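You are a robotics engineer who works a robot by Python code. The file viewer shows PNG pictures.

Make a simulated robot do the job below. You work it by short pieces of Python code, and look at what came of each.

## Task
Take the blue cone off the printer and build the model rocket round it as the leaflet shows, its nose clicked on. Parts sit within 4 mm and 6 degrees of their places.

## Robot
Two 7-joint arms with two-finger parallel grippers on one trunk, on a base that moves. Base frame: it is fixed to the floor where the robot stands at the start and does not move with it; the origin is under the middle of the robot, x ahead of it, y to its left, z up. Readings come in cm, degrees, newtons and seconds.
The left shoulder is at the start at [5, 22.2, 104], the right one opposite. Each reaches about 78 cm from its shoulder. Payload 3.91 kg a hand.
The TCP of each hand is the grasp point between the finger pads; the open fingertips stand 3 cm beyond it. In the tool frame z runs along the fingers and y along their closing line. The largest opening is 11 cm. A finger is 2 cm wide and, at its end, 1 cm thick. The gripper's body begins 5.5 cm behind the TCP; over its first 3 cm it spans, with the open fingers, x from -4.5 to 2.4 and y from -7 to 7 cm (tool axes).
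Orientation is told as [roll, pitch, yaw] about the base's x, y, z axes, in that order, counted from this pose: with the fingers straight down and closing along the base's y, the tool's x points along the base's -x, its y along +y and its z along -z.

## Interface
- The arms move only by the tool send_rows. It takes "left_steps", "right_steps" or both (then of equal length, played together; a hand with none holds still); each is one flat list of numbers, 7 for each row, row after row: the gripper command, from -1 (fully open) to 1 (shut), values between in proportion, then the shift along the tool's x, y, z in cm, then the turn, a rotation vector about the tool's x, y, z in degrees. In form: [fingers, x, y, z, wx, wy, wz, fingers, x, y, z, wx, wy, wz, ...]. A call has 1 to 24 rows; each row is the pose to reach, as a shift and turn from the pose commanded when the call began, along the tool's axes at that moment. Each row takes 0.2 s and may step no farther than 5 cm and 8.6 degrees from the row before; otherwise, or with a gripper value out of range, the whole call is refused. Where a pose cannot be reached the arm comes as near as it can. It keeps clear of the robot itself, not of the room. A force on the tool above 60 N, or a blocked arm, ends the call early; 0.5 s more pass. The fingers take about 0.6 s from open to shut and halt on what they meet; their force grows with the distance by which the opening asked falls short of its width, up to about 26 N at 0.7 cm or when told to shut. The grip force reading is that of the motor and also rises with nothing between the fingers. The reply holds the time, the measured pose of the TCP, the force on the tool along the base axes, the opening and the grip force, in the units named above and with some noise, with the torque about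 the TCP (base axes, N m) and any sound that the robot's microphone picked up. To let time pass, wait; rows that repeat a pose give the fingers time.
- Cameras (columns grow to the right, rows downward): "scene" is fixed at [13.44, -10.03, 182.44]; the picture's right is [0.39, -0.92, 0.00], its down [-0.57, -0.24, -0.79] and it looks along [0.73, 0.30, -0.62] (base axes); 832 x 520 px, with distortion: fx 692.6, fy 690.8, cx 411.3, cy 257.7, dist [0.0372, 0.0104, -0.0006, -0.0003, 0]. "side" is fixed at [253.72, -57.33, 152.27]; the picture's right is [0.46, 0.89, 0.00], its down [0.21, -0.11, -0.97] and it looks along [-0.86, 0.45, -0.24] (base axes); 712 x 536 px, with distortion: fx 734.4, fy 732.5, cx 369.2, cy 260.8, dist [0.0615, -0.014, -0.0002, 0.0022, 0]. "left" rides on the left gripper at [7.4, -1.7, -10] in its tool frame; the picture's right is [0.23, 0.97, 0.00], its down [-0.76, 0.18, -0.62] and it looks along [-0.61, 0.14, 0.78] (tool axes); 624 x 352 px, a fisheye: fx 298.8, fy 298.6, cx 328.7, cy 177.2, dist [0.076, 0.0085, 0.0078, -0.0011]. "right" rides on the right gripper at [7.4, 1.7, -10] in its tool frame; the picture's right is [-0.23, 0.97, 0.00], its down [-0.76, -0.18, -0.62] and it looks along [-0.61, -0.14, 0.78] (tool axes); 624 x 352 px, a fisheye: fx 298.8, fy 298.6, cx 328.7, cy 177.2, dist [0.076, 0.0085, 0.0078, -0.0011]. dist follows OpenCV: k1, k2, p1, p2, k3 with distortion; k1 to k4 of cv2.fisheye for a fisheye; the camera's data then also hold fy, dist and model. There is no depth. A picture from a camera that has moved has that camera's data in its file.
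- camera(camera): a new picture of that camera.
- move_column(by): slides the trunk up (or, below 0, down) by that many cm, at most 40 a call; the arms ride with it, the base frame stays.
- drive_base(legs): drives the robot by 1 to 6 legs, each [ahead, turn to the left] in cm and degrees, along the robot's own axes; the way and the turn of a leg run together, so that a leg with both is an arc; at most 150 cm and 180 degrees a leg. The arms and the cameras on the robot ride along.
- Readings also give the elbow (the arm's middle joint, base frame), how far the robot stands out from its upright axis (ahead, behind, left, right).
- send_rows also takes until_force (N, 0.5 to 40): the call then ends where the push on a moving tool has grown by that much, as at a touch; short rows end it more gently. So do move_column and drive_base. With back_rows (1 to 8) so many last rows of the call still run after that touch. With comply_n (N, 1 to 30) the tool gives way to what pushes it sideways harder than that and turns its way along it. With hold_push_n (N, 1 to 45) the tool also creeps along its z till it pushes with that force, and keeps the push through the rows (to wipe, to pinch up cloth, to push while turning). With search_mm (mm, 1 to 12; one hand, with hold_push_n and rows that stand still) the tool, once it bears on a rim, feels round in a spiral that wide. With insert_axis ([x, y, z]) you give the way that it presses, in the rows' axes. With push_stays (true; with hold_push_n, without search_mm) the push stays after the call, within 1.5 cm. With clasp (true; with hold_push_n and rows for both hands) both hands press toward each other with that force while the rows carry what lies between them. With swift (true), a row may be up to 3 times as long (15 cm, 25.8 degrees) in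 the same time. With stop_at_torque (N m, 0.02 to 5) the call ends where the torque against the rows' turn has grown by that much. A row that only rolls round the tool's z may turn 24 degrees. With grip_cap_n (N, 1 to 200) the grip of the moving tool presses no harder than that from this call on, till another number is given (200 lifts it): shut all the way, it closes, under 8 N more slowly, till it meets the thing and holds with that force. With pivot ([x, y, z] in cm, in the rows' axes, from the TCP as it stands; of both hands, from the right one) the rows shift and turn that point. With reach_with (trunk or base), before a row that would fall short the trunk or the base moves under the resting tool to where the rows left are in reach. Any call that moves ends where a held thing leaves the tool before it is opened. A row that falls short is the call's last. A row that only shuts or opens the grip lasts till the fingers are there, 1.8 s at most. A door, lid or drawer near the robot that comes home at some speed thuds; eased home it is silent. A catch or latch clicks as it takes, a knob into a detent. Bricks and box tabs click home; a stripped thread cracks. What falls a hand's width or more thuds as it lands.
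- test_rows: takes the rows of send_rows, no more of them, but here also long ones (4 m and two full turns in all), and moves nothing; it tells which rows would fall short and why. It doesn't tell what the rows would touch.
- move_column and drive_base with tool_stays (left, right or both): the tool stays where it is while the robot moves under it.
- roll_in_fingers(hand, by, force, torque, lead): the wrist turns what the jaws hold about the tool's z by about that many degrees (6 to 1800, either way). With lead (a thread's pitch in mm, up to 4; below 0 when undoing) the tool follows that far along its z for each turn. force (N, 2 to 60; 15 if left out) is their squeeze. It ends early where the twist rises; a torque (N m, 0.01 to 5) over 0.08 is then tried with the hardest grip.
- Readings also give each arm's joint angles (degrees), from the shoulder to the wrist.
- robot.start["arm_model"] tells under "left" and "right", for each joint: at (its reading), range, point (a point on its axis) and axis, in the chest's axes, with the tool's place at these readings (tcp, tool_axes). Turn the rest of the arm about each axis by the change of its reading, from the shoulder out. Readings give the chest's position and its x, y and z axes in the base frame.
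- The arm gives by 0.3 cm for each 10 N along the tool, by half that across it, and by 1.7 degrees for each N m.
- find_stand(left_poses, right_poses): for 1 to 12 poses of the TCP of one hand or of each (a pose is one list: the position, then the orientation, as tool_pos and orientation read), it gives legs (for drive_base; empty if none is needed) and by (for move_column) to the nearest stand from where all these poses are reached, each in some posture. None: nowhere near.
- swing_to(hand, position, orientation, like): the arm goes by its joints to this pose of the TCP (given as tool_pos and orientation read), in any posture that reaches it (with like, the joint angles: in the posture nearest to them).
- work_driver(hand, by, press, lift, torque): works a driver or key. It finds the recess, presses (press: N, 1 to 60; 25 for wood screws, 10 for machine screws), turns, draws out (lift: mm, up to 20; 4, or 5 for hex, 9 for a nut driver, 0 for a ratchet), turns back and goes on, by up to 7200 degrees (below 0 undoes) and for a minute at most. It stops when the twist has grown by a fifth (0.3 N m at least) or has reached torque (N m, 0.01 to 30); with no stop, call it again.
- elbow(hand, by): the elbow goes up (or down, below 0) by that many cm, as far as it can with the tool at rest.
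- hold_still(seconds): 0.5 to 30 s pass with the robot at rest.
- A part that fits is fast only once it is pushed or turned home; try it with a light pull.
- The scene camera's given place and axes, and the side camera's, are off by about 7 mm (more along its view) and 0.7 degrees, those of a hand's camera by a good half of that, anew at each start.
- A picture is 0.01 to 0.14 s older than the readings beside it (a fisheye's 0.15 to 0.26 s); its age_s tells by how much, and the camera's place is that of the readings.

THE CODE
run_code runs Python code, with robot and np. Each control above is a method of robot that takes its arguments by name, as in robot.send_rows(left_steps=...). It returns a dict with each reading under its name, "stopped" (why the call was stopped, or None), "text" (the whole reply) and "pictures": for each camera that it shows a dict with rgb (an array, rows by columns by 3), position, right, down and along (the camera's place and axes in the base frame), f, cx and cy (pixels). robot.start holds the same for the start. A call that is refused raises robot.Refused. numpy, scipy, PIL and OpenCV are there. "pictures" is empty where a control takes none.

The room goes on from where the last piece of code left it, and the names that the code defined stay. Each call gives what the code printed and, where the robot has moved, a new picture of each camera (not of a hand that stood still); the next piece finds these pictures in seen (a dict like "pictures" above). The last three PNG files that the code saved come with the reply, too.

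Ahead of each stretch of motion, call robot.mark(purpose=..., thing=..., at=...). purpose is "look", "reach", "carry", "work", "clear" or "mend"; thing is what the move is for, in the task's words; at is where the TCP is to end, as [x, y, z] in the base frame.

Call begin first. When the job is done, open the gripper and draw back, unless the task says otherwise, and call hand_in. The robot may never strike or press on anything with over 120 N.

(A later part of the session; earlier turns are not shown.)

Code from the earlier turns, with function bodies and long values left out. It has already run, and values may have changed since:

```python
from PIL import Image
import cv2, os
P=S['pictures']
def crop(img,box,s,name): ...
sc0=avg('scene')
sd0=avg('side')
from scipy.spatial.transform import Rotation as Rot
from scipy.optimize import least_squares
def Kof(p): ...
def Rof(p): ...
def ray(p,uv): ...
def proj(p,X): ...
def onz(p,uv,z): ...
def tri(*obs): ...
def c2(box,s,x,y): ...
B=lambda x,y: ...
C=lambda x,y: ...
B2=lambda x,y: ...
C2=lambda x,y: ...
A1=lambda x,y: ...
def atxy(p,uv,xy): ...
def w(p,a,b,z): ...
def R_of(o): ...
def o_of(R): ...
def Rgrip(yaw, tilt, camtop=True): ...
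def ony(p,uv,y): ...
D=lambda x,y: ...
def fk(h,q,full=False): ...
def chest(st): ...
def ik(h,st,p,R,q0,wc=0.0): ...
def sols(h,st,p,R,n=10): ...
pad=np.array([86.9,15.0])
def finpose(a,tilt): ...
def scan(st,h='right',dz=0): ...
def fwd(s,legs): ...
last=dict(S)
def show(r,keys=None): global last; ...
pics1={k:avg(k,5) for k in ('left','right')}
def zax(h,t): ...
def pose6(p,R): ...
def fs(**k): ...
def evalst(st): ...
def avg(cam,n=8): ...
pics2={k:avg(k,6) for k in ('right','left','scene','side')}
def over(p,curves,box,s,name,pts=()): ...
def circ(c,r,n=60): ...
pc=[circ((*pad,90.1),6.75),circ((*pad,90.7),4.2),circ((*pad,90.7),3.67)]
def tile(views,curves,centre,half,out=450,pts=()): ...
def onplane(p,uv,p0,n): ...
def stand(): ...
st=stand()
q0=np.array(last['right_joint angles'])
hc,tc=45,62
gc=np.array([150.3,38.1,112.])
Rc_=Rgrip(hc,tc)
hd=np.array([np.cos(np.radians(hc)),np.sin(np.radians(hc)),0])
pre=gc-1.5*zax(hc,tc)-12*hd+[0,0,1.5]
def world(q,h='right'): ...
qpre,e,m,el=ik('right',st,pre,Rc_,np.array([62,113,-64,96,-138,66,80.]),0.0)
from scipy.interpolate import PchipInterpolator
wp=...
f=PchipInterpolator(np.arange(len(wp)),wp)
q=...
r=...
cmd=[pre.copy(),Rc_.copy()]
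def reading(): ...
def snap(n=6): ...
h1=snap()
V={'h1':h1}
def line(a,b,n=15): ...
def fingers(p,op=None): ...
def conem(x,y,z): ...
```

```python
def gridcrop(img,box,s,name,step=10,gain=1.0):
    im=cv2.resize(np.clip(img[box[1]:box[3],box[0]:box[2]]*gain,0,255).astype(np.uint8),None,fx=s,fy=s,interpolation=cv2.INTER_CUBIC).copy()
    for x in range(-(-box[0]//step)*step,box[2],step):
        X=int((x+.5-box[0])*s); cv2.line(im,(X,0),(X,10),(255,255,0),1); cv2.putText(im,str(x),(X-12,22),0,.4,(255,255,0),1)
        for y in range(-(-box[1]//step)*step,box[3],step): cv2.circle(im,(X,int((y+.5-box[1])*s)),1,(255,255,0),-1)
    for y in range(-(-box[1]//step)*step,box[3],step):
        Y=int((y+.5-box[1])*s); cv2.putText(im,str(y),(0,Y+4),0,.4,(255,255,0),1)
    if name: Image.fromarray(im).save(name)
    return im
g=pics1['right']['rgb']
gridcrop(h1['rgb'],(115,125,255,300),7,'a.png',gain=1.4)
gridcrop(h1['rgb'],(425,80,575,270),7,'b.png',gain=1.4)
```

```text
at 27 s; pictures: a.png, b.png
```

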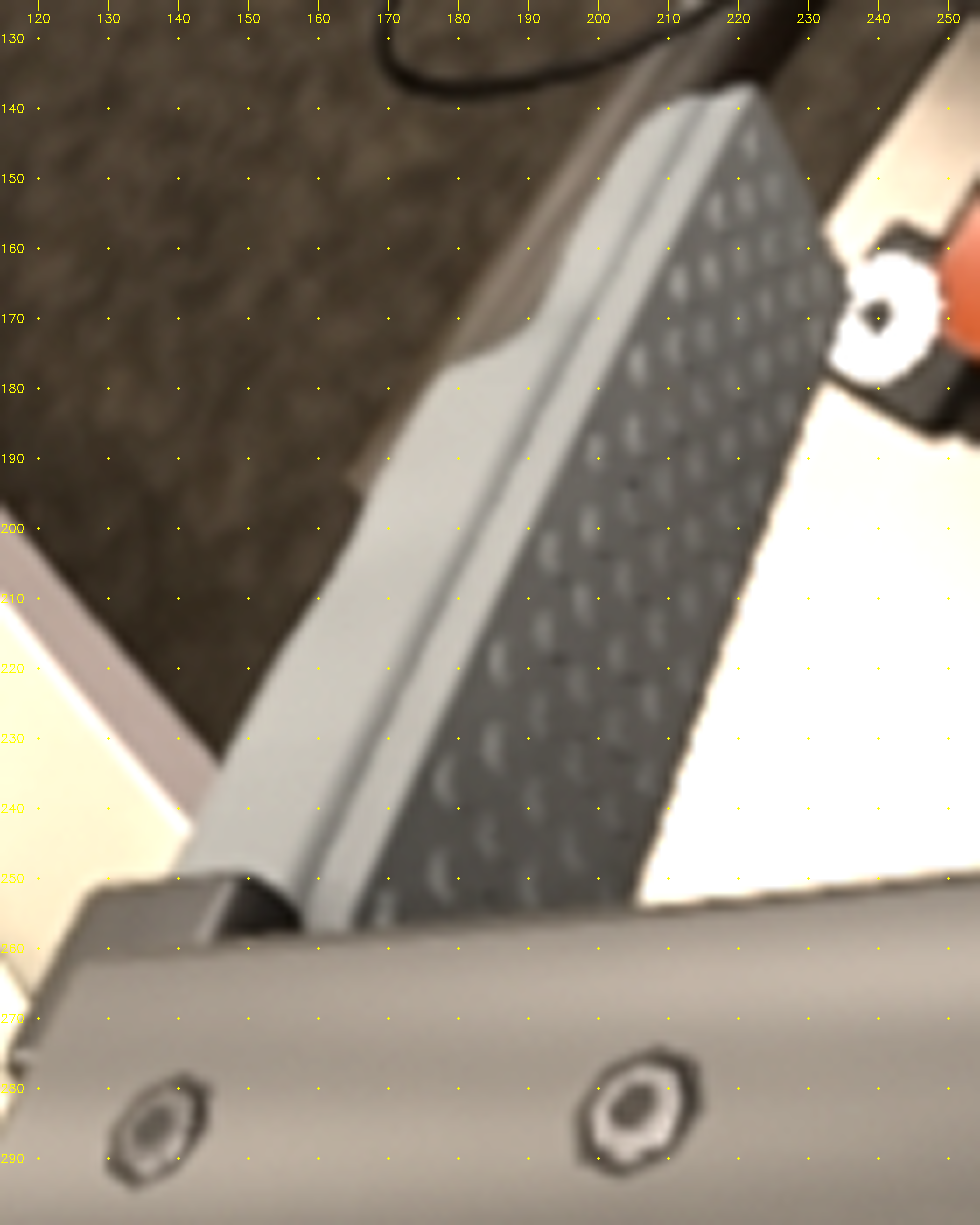

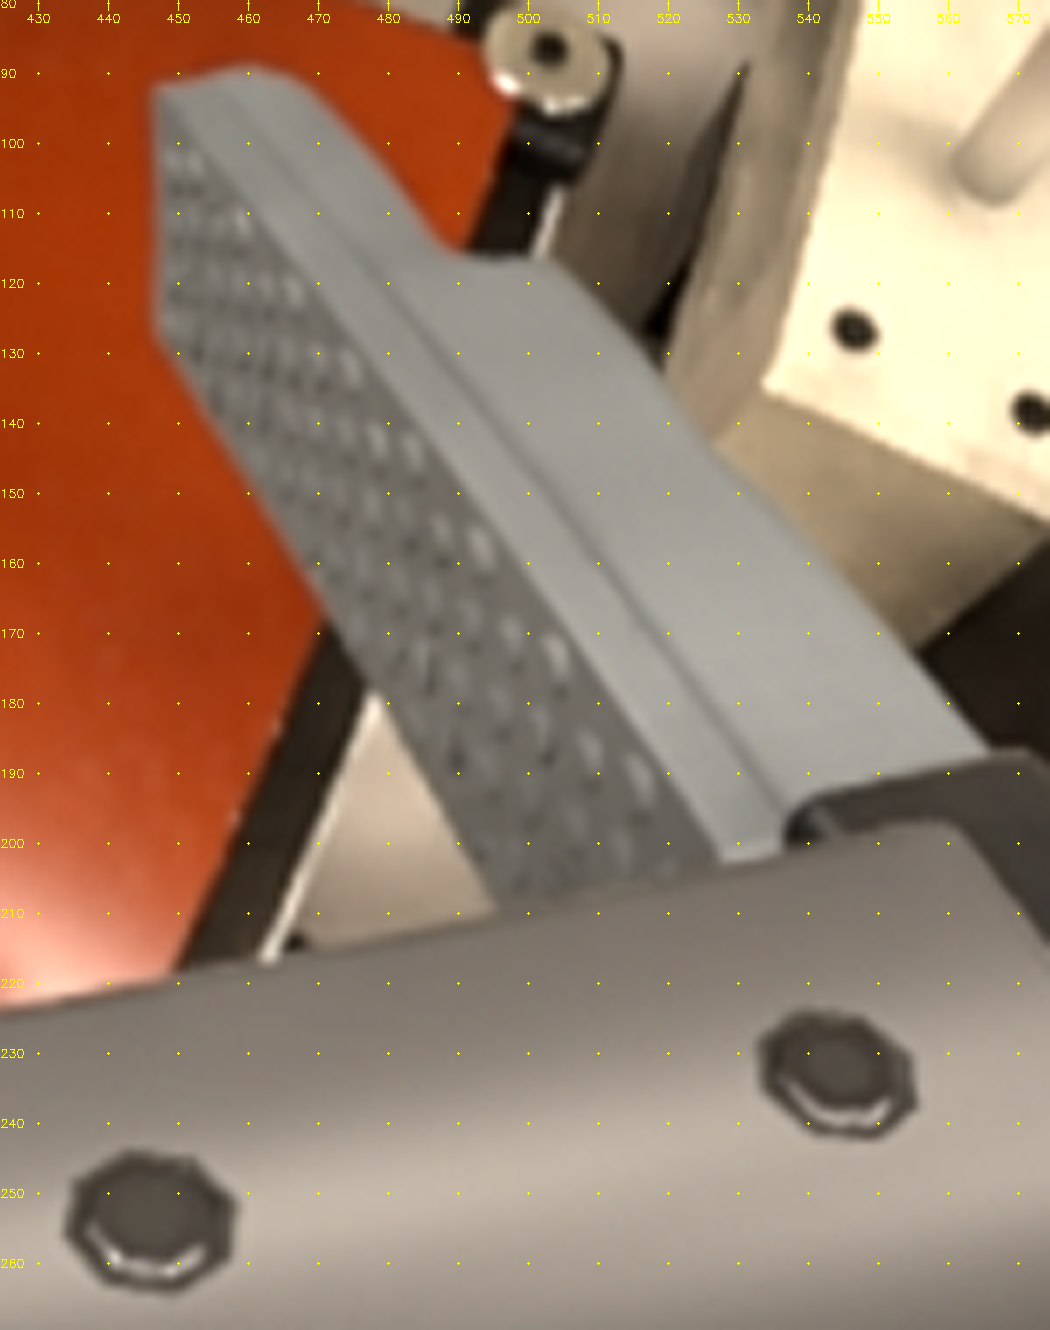

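```python
C0=np.array([7.4,1.7,-10.]); M0=Rof({'right':[-0.2270,0.9739,0],'down':[-0.7625,-0.1777,-0.6222],'along':[-0.6060,-0.1412,0.7829]})
base={k:h1[k] for k in ('f','fy','cx','cy','dist','model')}
def toolcam(v):
    M=M0@Rot.from_rotvec(np.radians(v[3:6])).as_matrix().T
    return dict(base,position=C0+v[:3],right=M[0],down=M[1],along=M[2])
def dline(p,uv,a,b):
    o,d=ray(p,uv); n=np.cross(np.array(a)-o,np.array(b)-o); return (d@n)/np.linalg.norm(n)*p['f']
def fres(v,ex):
    p=toolcam(v); w,zt_,sx,sa,sb,sz,w2=ex; r=[]
    for X,uv in (([w,-5.5,zt_],(222.3,137.0)),([-w,-5.5,zt_],(236.3,164.5)),([w,5.5,zt_],(446.6,92.2)),([-w,5.5,zt_],(446.5,126)),
                 ([sx,-sb,sz],(137,286)),([sx,-sa,sz],(205.7,283.2)),([sx,sa,sz],(446,254)),([sx,sb,sz],(544,233))): r+=list(proj(p,X)[0]-uv)
    for sx_,sy,uv in ((1,-5.5,(165,257.5)),(-1,-5.5,(205.7,253.7)),(1,5.5,(527.5,202.5)),(-1,5.5,(495.5,209.7))): r.append(dline(p,uv,[sx_*w,sy,3],[sx_*w2,sy,-4]))
    return np.r_[np.array(r)/0.6,(zt_-3)/0.08,(w-1)/0.1,(w2-w)/0.05]
def res(x): return np.r_[fres(x[:6],x[6:]),x[:3]/0.35,x[3:6]/0.4]
r=least_squares(res,[0,0,0,0,0,0,1,3,2.4,2.5,4.5,-6.3,1]); print(r.x,r.fun); print(np.sqrt(np.diag(np.linalg.inv(r.jac.T@r.jac))))
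mount=r.x[:6].copy(); fex=r.x[6:].copy()
```

```text
[-0.28 -0.39  0.49  0.02 -0.73 -0.42  0.91  2.97  2.31  2.48  4.52 -6.34  0.94] [ 0.95 -0.24  0.86  1.09 -0.39  0.05  0.12 -0.16 -0.04  0.22  0.05  0.24 -0.   -0.14 -0.09 -0.23 -0.45 -0.89 -0.17  0.2  -0.33 -0.86  0.55 -0.79
 -1.12  1.4   0.04 -1.82 -1.04]
[0.04 0.05 0.09 0.13 0.22 0.16 0.02 0.08 0.09 0.05 0.08 0.1  0.02]
at 27 s; pictures: none, as the robot has not moved
```

```python
def cal(p,m=None,T=None,A=None):
    m=mount if m is None else m
    if 'T' not in p:
        Mw=Rof(p); p['A']=Mw.T@M0; p['T']=p['position']-p['A']@C0
    T=p['T'] if T is None else T; A=p['A'] if A is None else A
    t=toolcam(m); q=dict(p); q['position']=T+A@t['position']; q['T']=T;q['A']=A
    for k in ('right','down','along'): q[k]=A@t[k]
    return q
def rays(p,uv):
    pt=np.array(uv,float).reshape(-1,1,2)
    if p['model']=='fisheye': n=cv2.fisheye.undistortPoints(pt,Kof(p),np.array(p['dist'],float))
    else: n=cv2.undistortPoints(pt,Kof(p),np.array(p['dist'],float))
    d=np.c_[n.reshape(-1,2),np.ones(len(pt))]@Rof(p); return d/np.linalg.norm(d,axis=1)[:,None]
def contour(score,thr,seed,s=4,step=6):
    up=cv2.resize(score.astype(np.float32),None,fx=s,fy=s,interpolation=cv2.INTER_CUBIC)>thr
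    n,lab=cv2.connectedComponents(up.astype(np.uint8)); l=lab[int(seed[1]*s),int(seed[0]*s)]; assert l>0
    m=cv2.dilate((lab==l).astype(np.uint8),np.ones((1,1),np.uint8))
    c=max(cv2.findContours(m,cv2.RETR_EXTERNAL,cv2.CHAIN_APPROX_NONE)[0],key=len)[::step,0].astype(float)
    c=(c+.5)/s-.5; H_,W_=score.shape
    return c[(c[:,0]>1)&(c[:,1]>1)&(c[:,0]<W_-2)&(c[:,1]<H_-2)]
def blue(p): im=p['rgb'].astype(float); return im[...,2]-im[...,0]
def sil(p,uv,c,prof,ax=(0,0)):
    # signed px distance of rays to a solid of revolution; prof = [(z,r),...]
    Ra=Rot.from_rotvec([ax[0],ax[1],0]).as_matrix()
    d=rays(p,uv)@Ra; o=(p['position']-c)@Ra; prof=np.array(prof,float)
    zz=np.concatenate([np.linspace(prof[i,0],prof[i+1,0],25) for i in range(len(prof)-1)]); rr=np.concatenate([np.linspace(prof[i,1],prof[i+1,1],25) for i in range(len(prof)-1)])
    t=(zz[None]-o[2])/d[:,2:3]; X=o[0]+t*d[:,0:1];Y=o[1]+t*d[:,1:2]; rho=np.hypot(X,Y)
    cs=(X*d[:,0:1]+Y*d[:,1:2])/np.maximum(rho,1e-6)
    g=(rho-rr)*np.abs(d[:,2:3])/np.sqrt(d[:,2:3]**2+cs**2)/np.abs(t)*p['f']
    return g.min(1)
H1=cal(h1)
cb=contour(blue(H1),25,(320,60)); cs_=contour(blue(sc0),25,(447,110)); cd=contour(blue(sd0),40,(562,300)); cd=cd[(cd[:,1]>276)&(cd[:,0]<575.5)]
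def cprof(v): rb,rs,hb,hf,ht=v; return [(0,rb),(hb,rb),(hf,rs),(ht-.3,rs),(ht,rs-.3)]
for nm,vs in (('hand',[(H1,cb)]),('scene',[(sc0,cs_)]),('hand+scene',[(H1,cb),(sc0,cs_)]),('all',[(H1,cb),(sc0,cs_),(sd0,cd)])):
    def res(x): return np.r_[np.concatenate([sil(p,c,x[:3],cprof(x[3:])) for p,c in vs]),(x[2]-102.4)/0.2,(x[7]-15)/1]
    r=least_squares(res,[150.3,38.1,102.3,3.55,1.95,.7,5,15],loss='soft_l1'); print(nm,r.x,np.std(r.fun))
Image.fromarray(tile([cal(pics1['right']),cal(pics2['right']),sc0],pc,(*pad,90),9)).save('a.png')
```

```text
hand [149.84  39.38 102.41   3.38   1.94   0.99   4.91  15.2 ] 0.32118573456958066
scene [151.56  38.82 102.4    3.48   2.02   0.33   5.85  14.18] 0.3665003495673982
hand+scene [148.83  38.06 104.28   3.07   1.78   1.05   4.61  13.76] 1.0100905994948841
all [149.2   38.52 103.43   3.12   1.84   1.38   4.77  14.3 ] 1.5937035432562698
at 27 s; pictures: a.png
```

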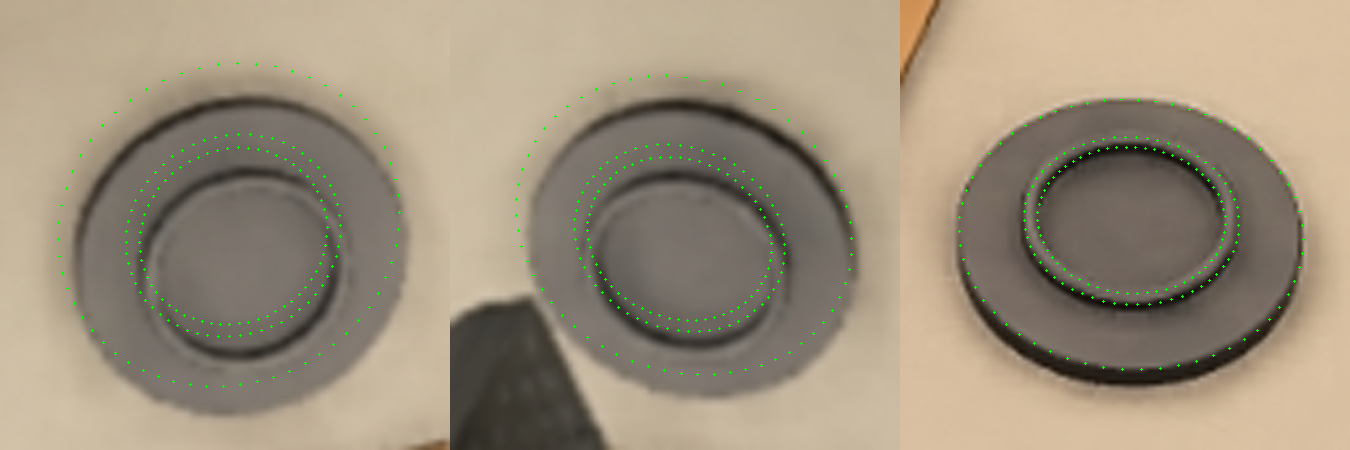

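```python
gridcrop(pics2['right']['rgb'],(150,85,300,240),7,'a.png')
gridcrop(pics2['left']['rgb'],(0,0,80,150),8,'b.png')
im=np.hstack([gridcrop(pics2['right']['rgb'],(85,0,125,40),10,None),gridcrop(pics2['right']['rgb'],(425,70,465,110),10,None),gridcrop(pics1['right']['rgb'],(175,50,215,90),10,None),gridcrop(pics2['left']['rgb'],(205,30,245,70),10,None)])
im2=np.hstack([gridcrop(sc0['rgb'],(560,280,600,320),10,None),gridcrop(sd0['rgb'],(180,285,220,325),10,None),gridcrop(P['right']['rgb'],(325,135,365,175),10,None),gridcrop(P['left']['rgb'],(40,50,80,90),10,None)])
Image.fromarray(np.vstack([im,im2])).save('c.png')
```

```text
at 27 s; pictures: a.png, b.png, c.png
```

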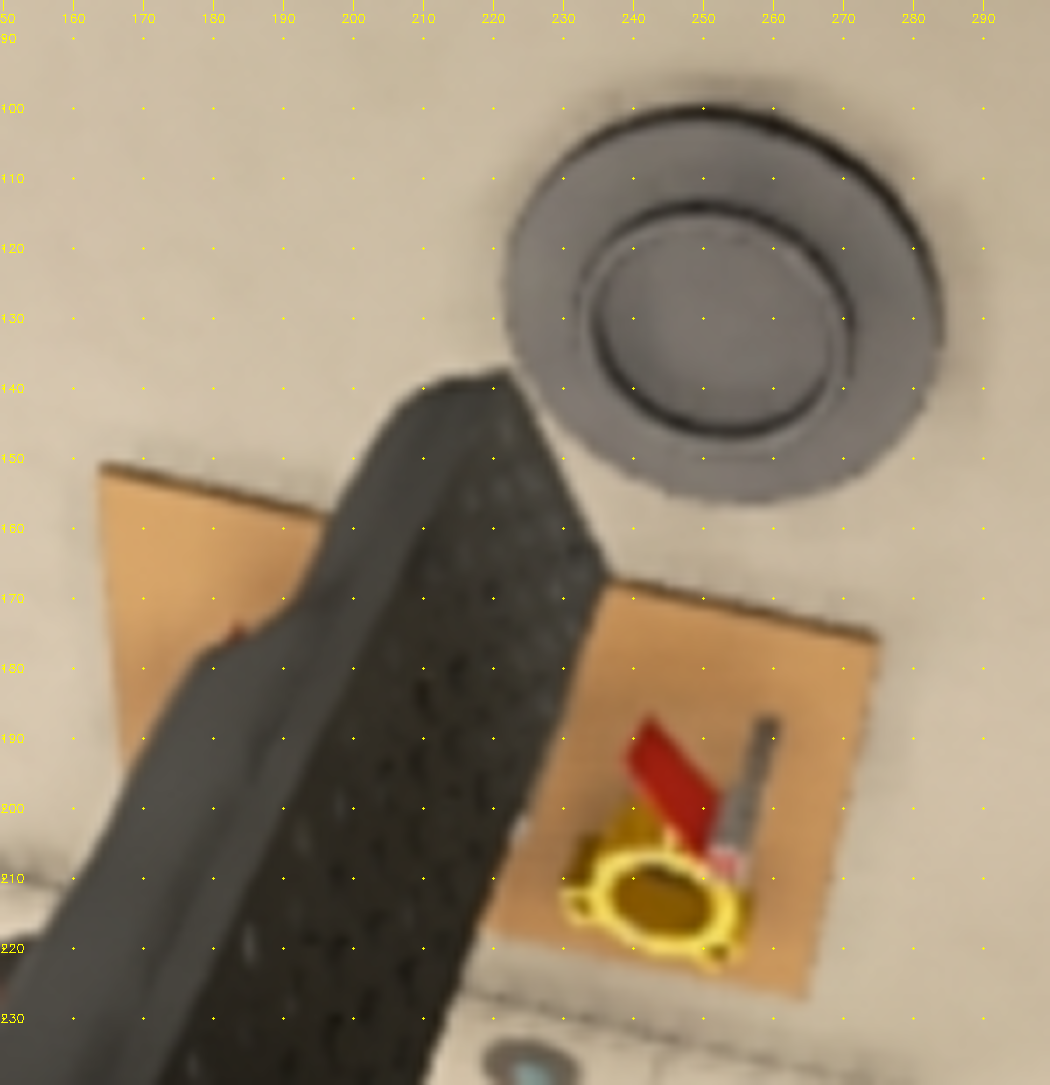

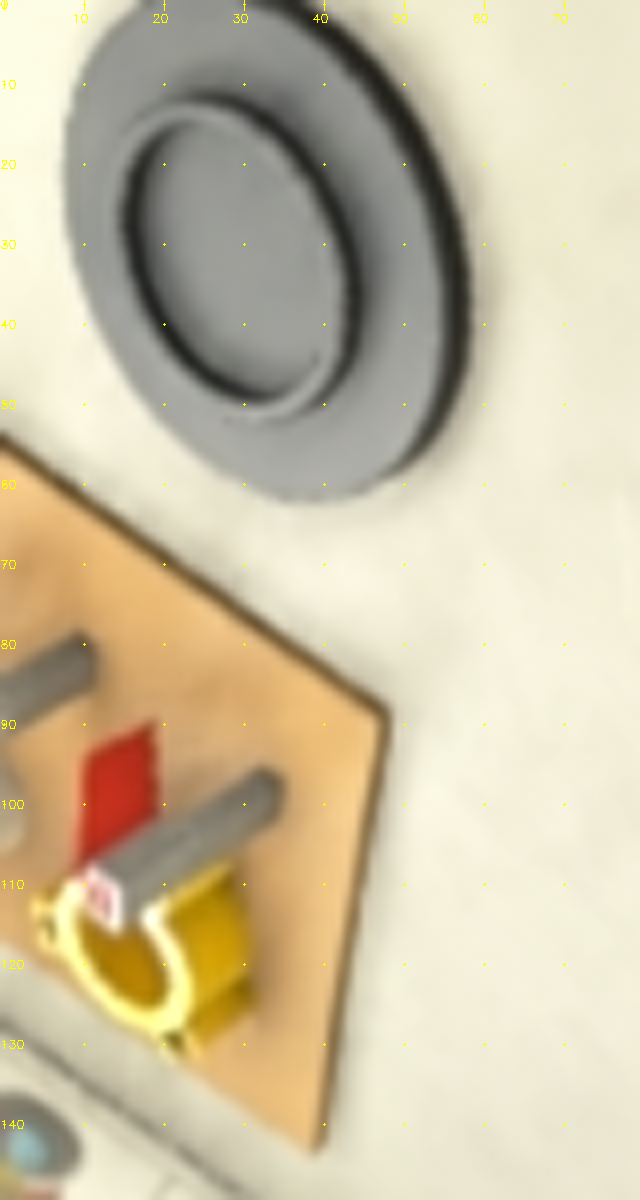

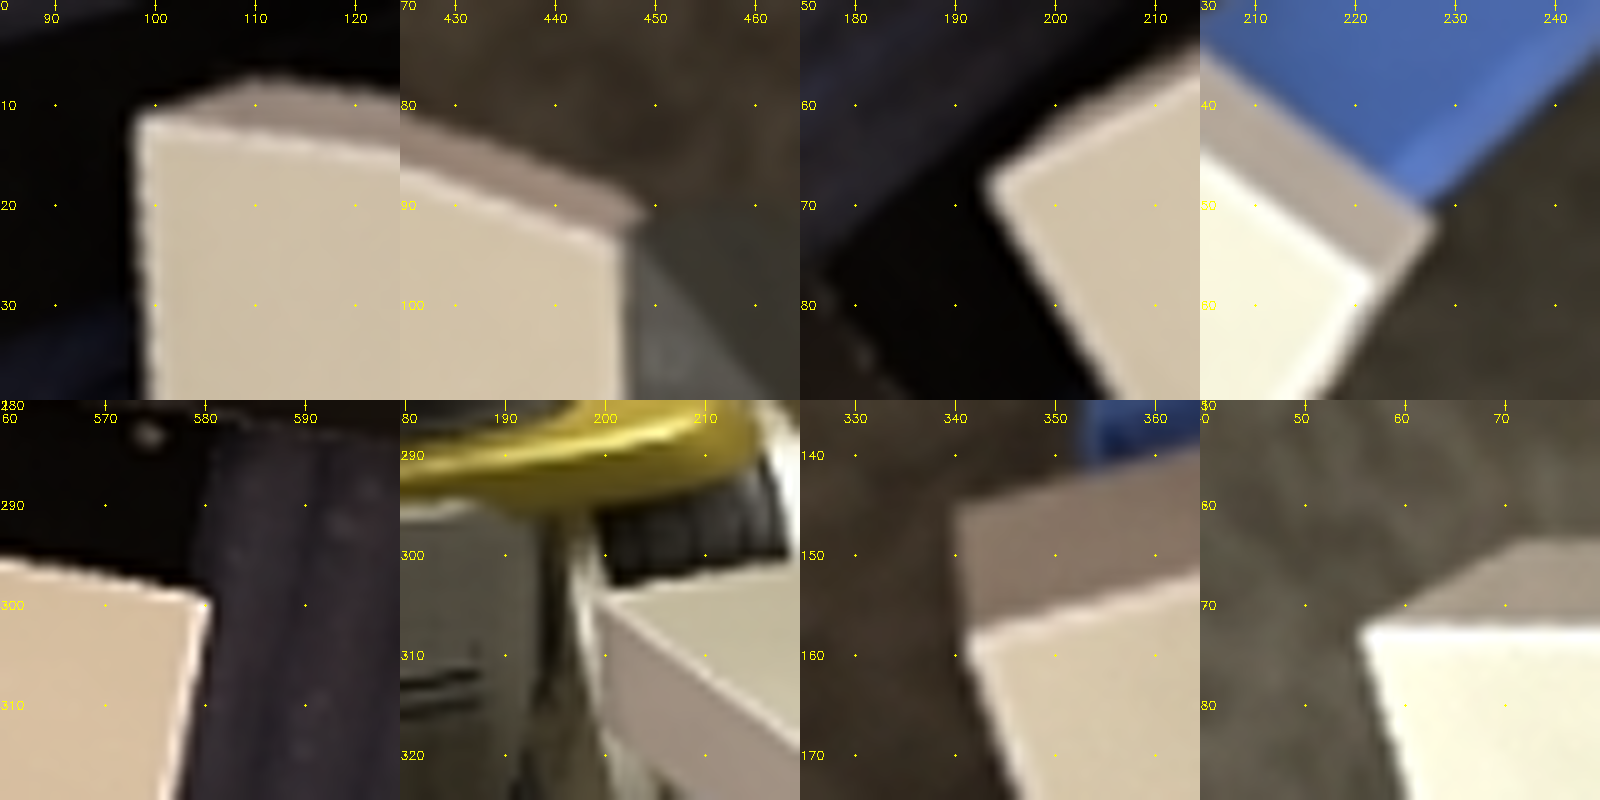

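```python
R1=lambda x,y:c2((310,45),6,x,y); L1=lambda x,y:c2((70,0),6,x,y); Hh=lambda x,y:c2((130,0),3.3,x,y)
views={'sc':sc0,'sd':sd0,'r0':P['right'],'r1':pics1['right'],'r2':pics2['right'],'h1':h1,'l0':P['left'],'l1':pics1['left'],'l2':pics2['left']}
for k in ('r0','r1','r2'): cal(views[k])
OBS={
'tFR':{'sc':(580.8,299.2),'r2':(98,11),'r1':(192.3,67.3)},
'tNR':{'sd':(198.7,304.3),'r0':(340.8,158),'l0':(55.5,72),'l2':(222.3,57.2),'r2':(447,94)},
'bA':{'sc':B(606,843),'sd':C(262,492),'r1':R1(774,500),'l1':L1(790,533),'r2':(275.3,176.5),'l2':(47.3,89)},
'bB':{'sc':B(880,245),'sd':C(495,610),'r1':R1(57,715),'l1':L1(89,541),'r2':(163.5,152)},
'bC':{'sc':B(45,703),'r1':R1(830,862),'l1':L1(860,1003),'r2':(265,227.3),'l2':(39,143.7)},
'pad':{'sc':B(1028,733),'sd':C(166,530),'r1':R1(521,287),'l1':L1(521,187),'r2':(252,131.8),'l2':(28.3,32.5)},
'nose':{'sc':B(535,92),'sd':C(597,440),'r1':R1(268,1024),'l1':L1(149,926)},
'tube':{'sc':B(383,176),'sd':C(540,358),'r1':R1(510,1053)},
'col':{'sc':B(324,548),'sd':C(455,440),'r1':R1(693,825),'r2':(243.8,213.6),'l2':(15,119)},
'p1':{'sc':B(478,567),'sd':C(345,400),'r1':R1(752,740),'r2':(253.3,208),'l2':(11.7,111.5)},
'p2':{'sc':B(570,398),'sd':C(405,425),'r1':R1(545,802),'l1':L1(419,762)},
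'p3':{'sc':B(651,244),'sd':C(468,454),'r1':R1(345,858),'l1':L1(226,758)},
'f1b':{'sc':B(546,612),'sd':C(384,500),'r1':R1(615,672),'l1':L1(595,674),'r2':(242.3,187),'l2':(18.5,89.7)},
'f2b':{'sc':B(628,450),'sd':C(446,528),'r1':R1(424,726),'l1':L1(405,669)},
'f3b':{'sc':B(704,302),'sd':C(512,560),'r1':R1(235,781),'l1':L1(232,668)},
'f1t':{'sc':B(543,553),'sd':C(383,465),'r1':R1(612,706),'l1':L1(557,712),'r2':(238.8,193.3),'l2':(10,94.3)},
'f2t':{'sc':B(627,392),'sd':C(445,493),'r1':R1(419,762),'l1':L1(364,709)},
'f3t':{'sc':B(702,243),'sd':C(512,522),'r1':R1(230,820),'l1':L1(187,706)},
'sFL':{'sc':B2(408,842),'sd':C2(345,645),'h1':(240,169.7)},
'sBR':{'sc':B2(876,690),'h1':(503,86.5)},
'm1':{'sc':B2(343,638),'h1':Hh(447,108)},'m2':{'sc':B2(392,642),'h1':Hh(502,121)},
'm3':{'sc':B2(963,703),'h1':(546.5,126.7),'sd':C2(243,789)},
'prTR':{'sc':B2(1115,172),'sd':C2(80,152)},'lTL':{'sc':A1(35,630),'sd':C(670,60)},
}
def pert(p,v):
    q=dict(p); M=Rof(p); dR=Rot.from_rotvec(np.radians(v[3:6])).as_matrix(); q['position']=p['position']+M.T@v[:3]; q['right'],q['down'],q['along']=dR@M; return q
def hcam(p,m,e):
    return cal(p,m,p['T']+e[:3],Rot.from_rotvec(np.radians(e[3:6])).as_matrix()@p['A'])
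names=list(OBS); X0=np.array([tri(*[(views[v],uv) for v,uv in OBS[n].items()])[0] for n in names])
mv=['r0','r1','r2','h1','l0','l1','l2']
def unpack(x):
    cams={'sc':pert(sc0,x[0:6]),'sd':pert(sd0,x[6:12])}; E=x[31:31+6*len(mv)].reshape(-1,6)
    for k,e in zip(mv,E): cams[k]=pert(pert(views[k],x[25:31]),e) if k[0]=='l' else hcam(views[k],x[12:18],e)
    return cams,E,x[31+6*len(mv):].reshape(-1,3)
def res(x):
    cams,E,X=unpack(x); r=[]
    for k,c in cams.items():
        idx=[i for i,n in enumerate(names) if k in OBS[n]]
        r.append(((proj(c,X[idx])-np.array([OBS[names[i]][k] for i in idx]))/0.5).ravel())
    sg=np.array([.6,.6,1,.5,.5,.5])
    return np.r_[np.concatenate(r),x[0:6]/sg,x[6:12]/sg,x[25:31]/sg/.6,x[12:18]/sg/.6,fres(x[12:18],x[18:25]),(E/0.1).ravel(),(X[0,2]-X[1,2])/.03,(X[2,2]-X[3,2])/.03,(X[2,2]-X[4,2])/.03,(X[2,2]-X[0,2]-.3)/.1]
x0=np.r_[np.zeros(12),mount,fex,np.zeros(6+6*len(mv)),X0.ravel()]
r=least_squares(res,x0,loss='soft_l1',max_nfev=30); cams,E,X=unpack(r.x)
print(np.std(r.fun),r.x[:6],r.x[6:12],r.x[12:25],r.x[25:31]); print(E)
PT=dict(zip(names,X))
for n in names: print(n,PT[n],{k:float(np.linalg.norm(proj(cams[k],PT[n])[0]-uv).round(1)) for k,uv in OBS[n].items()})
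ba1=r.x.copy(); SC,SD=cams['sc'],cams['sd']
for nm,vs in (('hand+scene',[(cams['h1'],cb),(SC,cs_)]),('all',[(cams['h1'],cb),(SC,cs_),(SD,cd)])):
    def res2(x): return np.r_[np.concatenate([sil(p,c,x[:3],cprof(x[3:])) for p,c in vs]),(x[2]-102.4)/2,(x[7]-15)/1]
    r2=least_squares(res2,[150.3,38.1,102.3,3.55,1.95,.7,5,15],loss='soft_l1'); print(nm,r2.x,np.std(r2.fun))
```

```text
1.101401441553107 [-0.34  0.11  0.44  0.17  0.5  -0.71] [ 0.41  0.2  -0.15  0.07 -0.37 -0.08] [-0.3  -0.35  0.44  0.11 -0.55 -0.24  0.92  2.97  2.25  2.51  4.57 -6.35  0.94] [-0.05 -0.05 -0.05  0.15 -0.05 -0.22]
[[ 0.02 -0.02  0.02 -0.01 -0.02 -0.01]
 [-0.02 -0.06  0.02 -0.01 -0.    0.01]
 [-0.01 -0.02  0.05 -0.05  0.02 -0.11]
 [-0.07 -0.02 -0.02 -0.01  0.01  0.03]
 [ 0.02  0.01  0.03  0.01 -0.03  0.  ]
 [ 0.02  0.03  0.    0.04 -0.02 -0.03]
 [-0.05 -0.04 -0.03 -0.04  0.06  0.01]]
tFR [123.76   0.53  87.88] {'sc': 0.0, 'r2': 0.2, 'r1': 0.3}
tNR [50.12 -5.9  87.87] {'sd': 0.2, 'r0': 0.1, 'l0': 0.1, 'l2': 0.4, 'r2': 7.2}
bA [78.75 27.55 88.46] {'sc': 0.2, 'sd': 0.2, 'r1': 1.1, 'l1': 0.1, 'r2': 0.3, 'l2': 0.4}
bB [106.53  30.02  88.47] {'sc': 0.3, 'sd': 0.2, 'r1': 0.2, 'l1': 0.4, 'r2': 0.1}
bC [77.15 46.42 88.46] {'sc': 0.4, 'r1': 0.2, 'l1': 0.8, 'r2': 0.5, 'l2': 0.2}
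pad [86.61 16.71 89.64] {'sc': 0.3, 'sd': 0.5, 'r1': 0.8, 'l1': 0.4, 'r2': 0.4, 'l2': 0.1}
nose [101.23  40.55  96.59] {'sc': 0.2, 'sd': 0.2, 'r1': 0.3, 'l1': 0.2}
tube [92.5  41.45 99.69] {'sc': 0.1, 'sd': 0.3, 'r1': 0.4}
col [83.63 39.7  91.69] {'sc': 0.2, 'sd': 1.3, 'r1': 0.4, 'r2': 0.2, 'l2': 0.6}
p1 [81.87 32.85 95.37] {'sc': 0.4, 'sd': 1.6, 'r1': 0.2, 'r2': 0.3, 'l2': 0.3}
p2 [89.36 33.44 95.39] {'sc': 0.3, 'sd': 1.5, 'r1': 0.6, 'l1': 0.5}
p3 [96.8  34.06 95.43] {'sc': 0.5, 'sd': 1.8, 'r1': 0.1, 'l1': 0.1}
f1b [85.81 33.1  89.22] {'sc': 0.4, 'sd': 0.8, 'r1': 1.4, 'l1': 0.3, 'r2': 0.3, 'l2': 0.2}
f2b [93.26 33.7  89.27] {'sc': 0.3, 'sd': 0.9, 'r1': 1.0, 'l1': 0.3}
f3b [100.75  34.36  89.25] {'sc': 0.5, 'sd': 0.8, 'r1': 0.6, 'l1': 0.2}
f1t [86.08 33.11 91.7 ] {'sc': 0.2, 'sd': 0.1, 'r1': 0.7, 'l1': 0.5, 'r2': 0.1, 'l2': 0.4}
f2t [93.53 33.7  91.74] {'sc': 0.2, 'sd': 0.1, 'r1': 0.7, 'l1': 0.9}
f3t [100.96  34.36  91.86] {'sc': 0.3, 'sd': 0.2, 'r1': 0.7, 'l1': 0.5}
sFL [138.39  41.24 101.9 ] {'sc': 0.2, 'sd': 0.6, 'h1': 0.2}
sBR [159.36  25.65 101.98] {'sc': 0.1, 'h1': 0.0}
m1 [151.78  50.07 103.93] {'sc': 0.2, 'h1': 0.1}
m2 [152.12  47.64 103.94] {'sc': 0.1, 'h1': 0.1}
m3 [156.14  20.69 103.73] {'sc': 0.5, 'h1': 0.1, 'sd': 0.2}
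prTR [149.41  15.59 131.73] {'sc': 0.3, 'sd': 0.3}
lTL [ 70.31  66.05 114.58] {'sc': 0.0, 'sd': 0.1}
hand+scene [149.95  39.64 102.08   3.45   1.98   0.92   5.07  14.17] 0.38491103513853026
all [149.98  39.68 102.08   3.47   1.97   0.82   4.93  15.87] 0.6899880703549757
at 27 s; pictures: none, as the robot has not moved
```

```python
mount=ba1[12:18].copy(); fex=ba1[18:25].copy()
from scipy.spatial.transform import Slerp
grip=[-1.0]
def G(op): return float(np.clip(1-2*op/11,-1,1))
def rows_of(poses,gs):
    out=[]
    for (p,R),g in zip(poses,gs): out+=[float(g),*map(float,cmd[1].T@(p-cmd[0])),*map(float,np.degrees(Rot.from_matrix(cmd[1].T@R).as_rotvec()))]
    return out
def path(wps,v=4.0,w=7.5,ease=True,n=None):
    # flowing path through waypoints [(p,R),...] from the commanded pose
    W=[(cmd[0],cmd[1])]+[(np.array(p,float),R) for p,R in wps]
    d=[max(np.linalg.norm(b[0]-a[0])/v,np.degrees(Rot.from_matrix(a[1].T@b[1]).magnitude())/w,1e-3) for a,b in zip(W,W[1:])]
    u=np.r_[0,np.cumsum(d)]; uu=np.linspace(0,u[-1],400)
    Pp=PchipInterpolator(u,np.array([a[0] for a in W]))(uu) if len(W)>2 else np.linspace(W[0][0],W[1][0],400)
    sl=Slerp(u,Rot.from_matrix(np.array([a[1] for a in W]))); Rr=sl(uu)
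    ds=np.maximum(np.linalg.norm(np.diff(Pp,axis=0),axis=1)/v,np.degrees((Rr[:-1].inv()*Rr[1:]).magnitude())/w)+1e-9; s=np.r_[0,np.cumsum(ds)]
    N=n or int(np.ceil(s[-1]+(1.2 if ease else 0))); N=max(N,1)
    sp=np.ones(N)
    if ease and N>2: sp[0]=.5; sp[-1]=.35
    t=np.cumsum(sp)/sp.sum()*s[-1]; ui=np.clip(np.interp(t,s,uu),0,u[-1]); ui[-1]=u[-1]
    return [(np.array([np.interp(x,uu,Pp[:,k]) for k in range(3)]),sl(x).as_matrix()) for x in ui]
def brief(r):
    last.update({k:v for k,v in r.items() if k!='pictures'})
    print('\n'.join(l for l in r['text'].split('\n') if not l.startswith(('left_','trunk','robot x','stands','chest a','stops so'))))
def run(poses,g=None,gs=None,test=False,**kw):
    if gs is None: gs=[grip[0]]*len(poses) if g is None else np.linspace(grip[0],g,len(poses)+1)[1:]
    if test:
        t=robot.test_rows(right_steps=rows_of(poses,gs)); print(len(poses),t['text']); return t
    for i in range(0,len(poses),24):
        ps=poses[i:i+24]; r=robot.send_rows(right_steps=rows_of(ps,gs[i:i+24]),**kw); brief(r); grip[0]=float(gs[i:i+24][-1])
        if r['stopped'] or 'commanded pose is now' in r['text'] or 'hold_push_n' in kw or 'comply_n' in kw:
            cmd[0],cmd[1]=reading(); return r
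        cmd[0],cmd[1]=ps[-1][0].copy(),ps[-1][1].copy()
    print('err',reading()[0]-cmd[0],np.degrees(Rot.from_matrix(reading()[1]@cmd[1].T).as_rotvec()))
    return r
gc=np.array([149.95,39.65,111.4]); Tg=gc-1.5*zax(hc,tc)
ps=path([(Tg-5*hd+[0,0,.8],Rc_),(Tg,Rc_)],v=2.5)
run(ps,g=G(6.5),test=True)
run(ps,gs=np.minimum(np.linspace(-1,G(6.5)+.4,len(ps)+1)[1:],G(6.5)))
h2=snap(); V['h2']=h2; H2=cal(h2)
def conem(x,y,z,ht=14.5): return [circ((x,y,z),3.45),circ((x,y,z+5),1.95),circ((x,y,z+9.35),1.95),circ((x,y,z+ht),1.7)]
over(H2,fingers(H2)+conem(149.95,39.65,102.05),np.array([130,0,580,300]),3.3,'a.png')
```

```text
7 every row is in reach
t: 29.3
right_tool_pos: [148.95, 38.68, 112.11]
right_orientation: [0.4, 61.8, -134.7]
right_wrist_force: [-0.3, 0.2, 0.6]
right_torque: [-0.02, 0.03, 0.0]
right_opening: 6.5
right_grip_force: 0.0
right_joint angles: [60.9, 89.4, -53.1, 50.1, -141.2, 50.8, 54.0]
right_elbow: [132.28, -1.62, 118.08]
right joints allow a turn about the tool's z of: [110.0, -220.0]
chest position: [93.03, -36.29, 118.28]
err [-0.06 -0.03  0.01] [-0.27  0.01 -0.05]
at 29 s; pictures: scene, right, side, a.png
```

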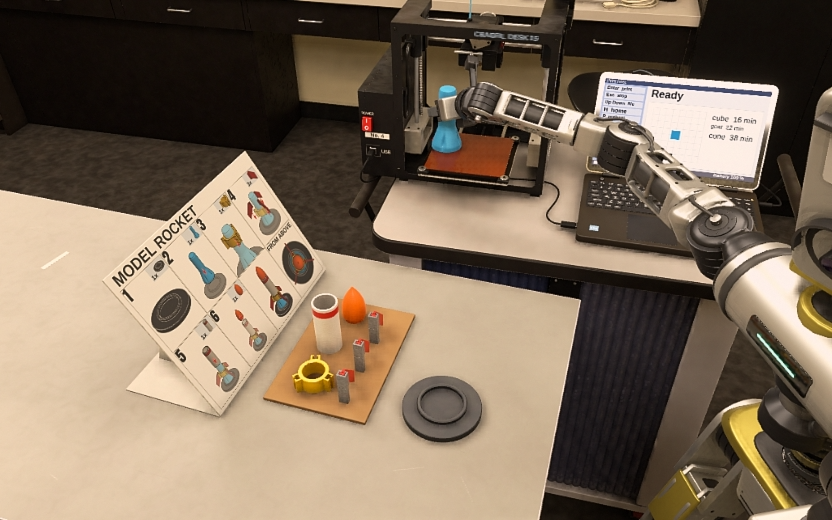

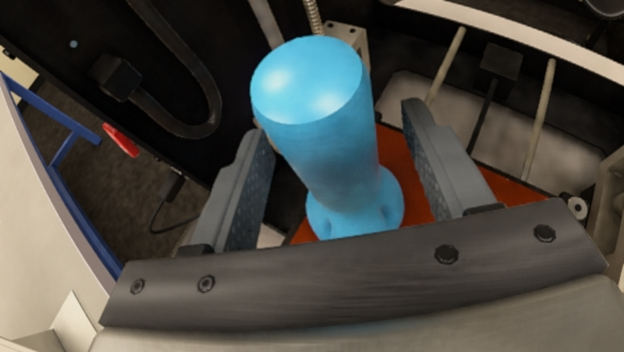

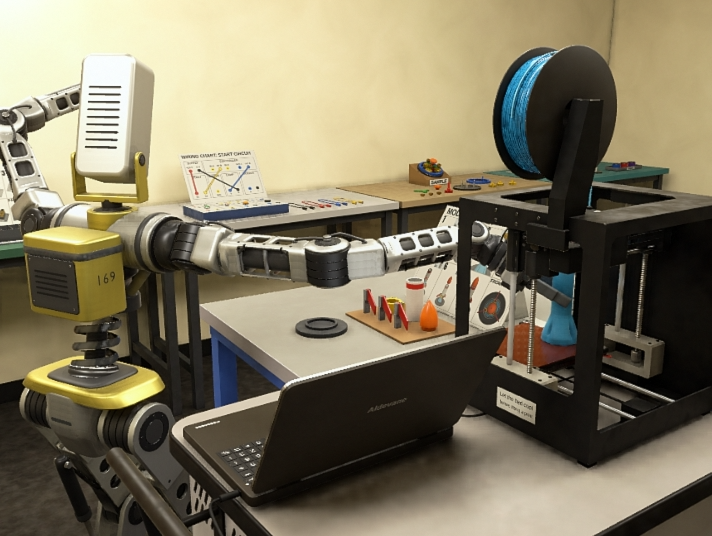

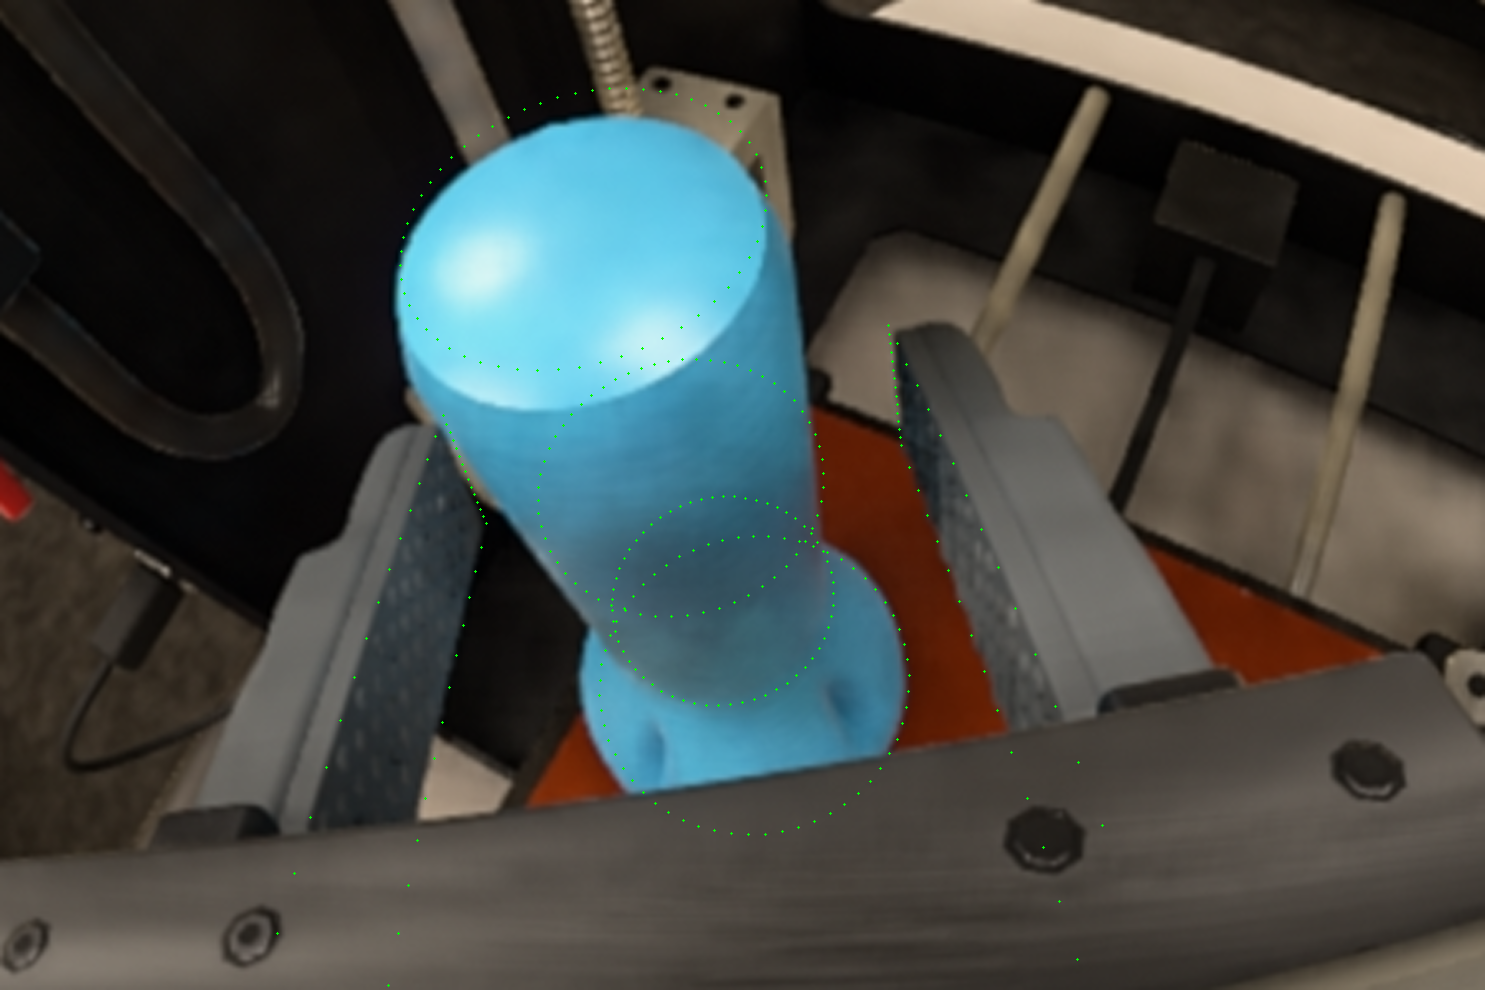

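```python
H1=cal(h1)
cb2=contour(blue(H2),25,(320,100))
body_edge=lambda u: 254+(u-206)*(218-254)/(450-206)  # rough top edge of the gripper body in the picture
cb2=cb2[(cb2[:,1]<body_edge(cb2[:,0])-5)&~((cb2[:,0]<285)&(cb2[:,1]>120)&(cb2[:,1]<165))]
def cprof(v): rb,rs,hb,hf,ht,rt=v; return [(0,rb),(hb,rb),(hf,rs),(ht-1.0,rs),(ht,rt)]
vs=[(H1,cb),(H2,cb2),(SC,cs_)]
def res2(x): return np.r_[np.concatenate([sil(p,c,x[:3],cprof(x[3:])) for p,c in vs])]
r2=least_squares(res2,[150,39.6,102.1,3.45,1.95,.9,5,14.2,1.8],loss='soft_l1'); print(r2.x,np.std(r2.fun))
vs=[(H2,cb2)]; r3=least_squares(lambda x:res2(np.r_[x,r2.x[2:]]),r2.x[:2],loss='soft_l1'); print(r3.x,np.std(r3.fun))
print('in tool',H2['A'].T@(np.r_[r3.x,111.4]-H2['T']))
cone_dims=r2.x[3:].copy(); conez=r2.x[2]
```

```text
[149.67  39.47 102.35   3.29   1.88   1.28   5.1   14.12   1.75] 1.6290495841717565
[149.65  39.48] 1.6601697107502362
in tool [-0.12 -0.07  1.27]
at 29 s; pictures: none, as the robot has not moved
```

```python
def showc(p,c,res_,box,s):
    im=cv2.resize(p['rgb'][box[1]:box[3],box[0]:box[2]],None,fx=s,fy=s,interpolation=cv2.INTER_CUBIC).copy()
    for i,(u,e) in enumerate(zip(c,res_)):
        q=((u+.5-box[:2])*s).astype(int); cv2.circle(im,tuple(map(int,q)),2,(255,0,0) if e>0 else (0,255,0),-1)
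        if i%10==0: cv2.putText(im,'%.1f'%e,(int(q[0])+4,int(q[1])),0,.45,(255,255,0),1)
    return im
x=r2.x
Image.fromarray(np.hstack([showc(H2,cb2,sil(H2,cb2,x[:3],cprof(x[3:])),np.array([235,25,420,250]),4),showc(H1,cb,sil(H1,cb,x[:3],cprof(x[3:])),np.array([260,0,390,150]),6)])).save('a.png')
```

```text
at 29 s; pictures: a.png
```

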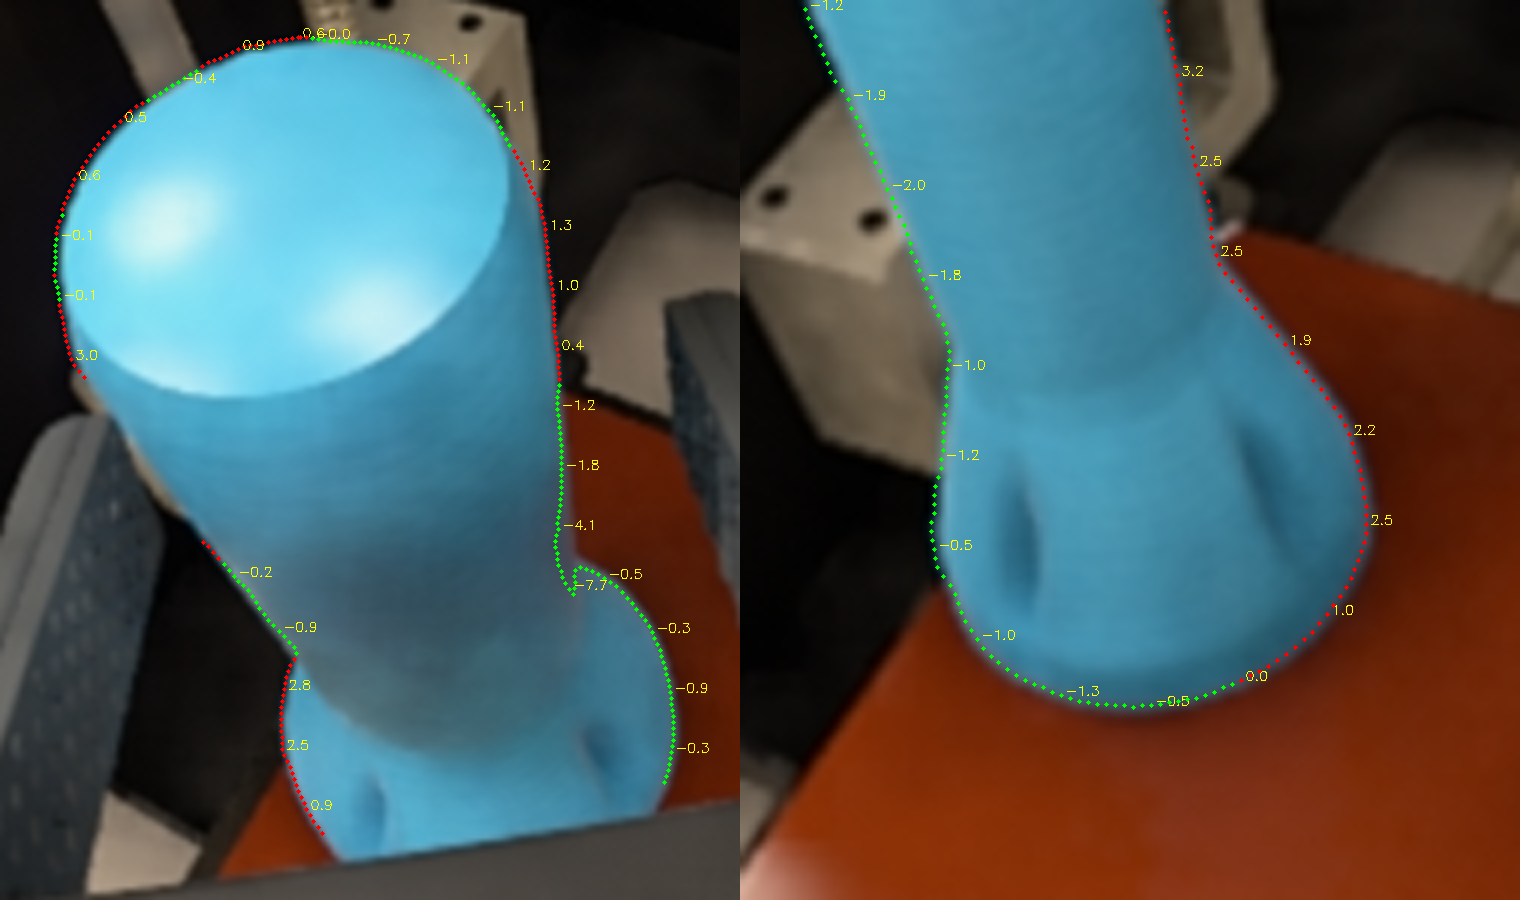

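```python
def hold(n=1): return [(cmd[0].copy(),cmd[1].copy())]*n
def shift(d): return (cmd[0]+np.array(d,float),cmd[1].copy())
r=run(hold(1),gs=[1.0])
robot.mark(purpose='carry',thing='blue cone',at=[88,16.7,99.5])
r=run([shift([0,0,z]) for z in (.3,.7,1.2,1.8)],until_force=12)
```

```text
t: 30.2
right_tool_pos: [148.98, 38.65, 112.1]
right_orientation: [0.1, 62.0, -135.0]
right_wrist_force: [-0.5, -0.5, 0.0]
right_mean force: [0.32, 0.05, 0.13]
right_torque: [-0.04, -0.01, -0.03]
right_opening: 3.77
right_grip_force: 25.8
right_joint angles: [60.7, 89.6, -53.3, 50.3, -141.2, 50.6, 54.5]
right_elbow: [131.93, -1.39, 118.65]
right joints allow a turn about the tool's z of: [110.0, -220.0]
chest position: [93.03, -36.28, 118.28]
err [-0.03 -0.06 -0.  ] [-0.03 -0.03 -0.09]
t: 31.4
right_tool_pos: [149.02, 38.72, 113.94]
right_orientation: [0.1, 61.9, -135.0]
right_wrist_force: [-0.8, -0.3, -0.5]
right_torque: [-0.02, 0.06, 0.0]
right_opening: 3.77
right_grip_force: 26.4
right_joint angles: [63.4, 88.7, -50.4, 49.5, -142.6, 53.0, 50.5]
right_elbow: [132.16, -0.95, 118.29]
right joints allow a turn about the tool's z of: [120.0, -220.0]
chest position: [93.04, -36.27, 118.28]
err [0.01 0.01 0.04] [-0.1   0.04 -0.09]
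at 31 s; pictures: scene, right, side
```

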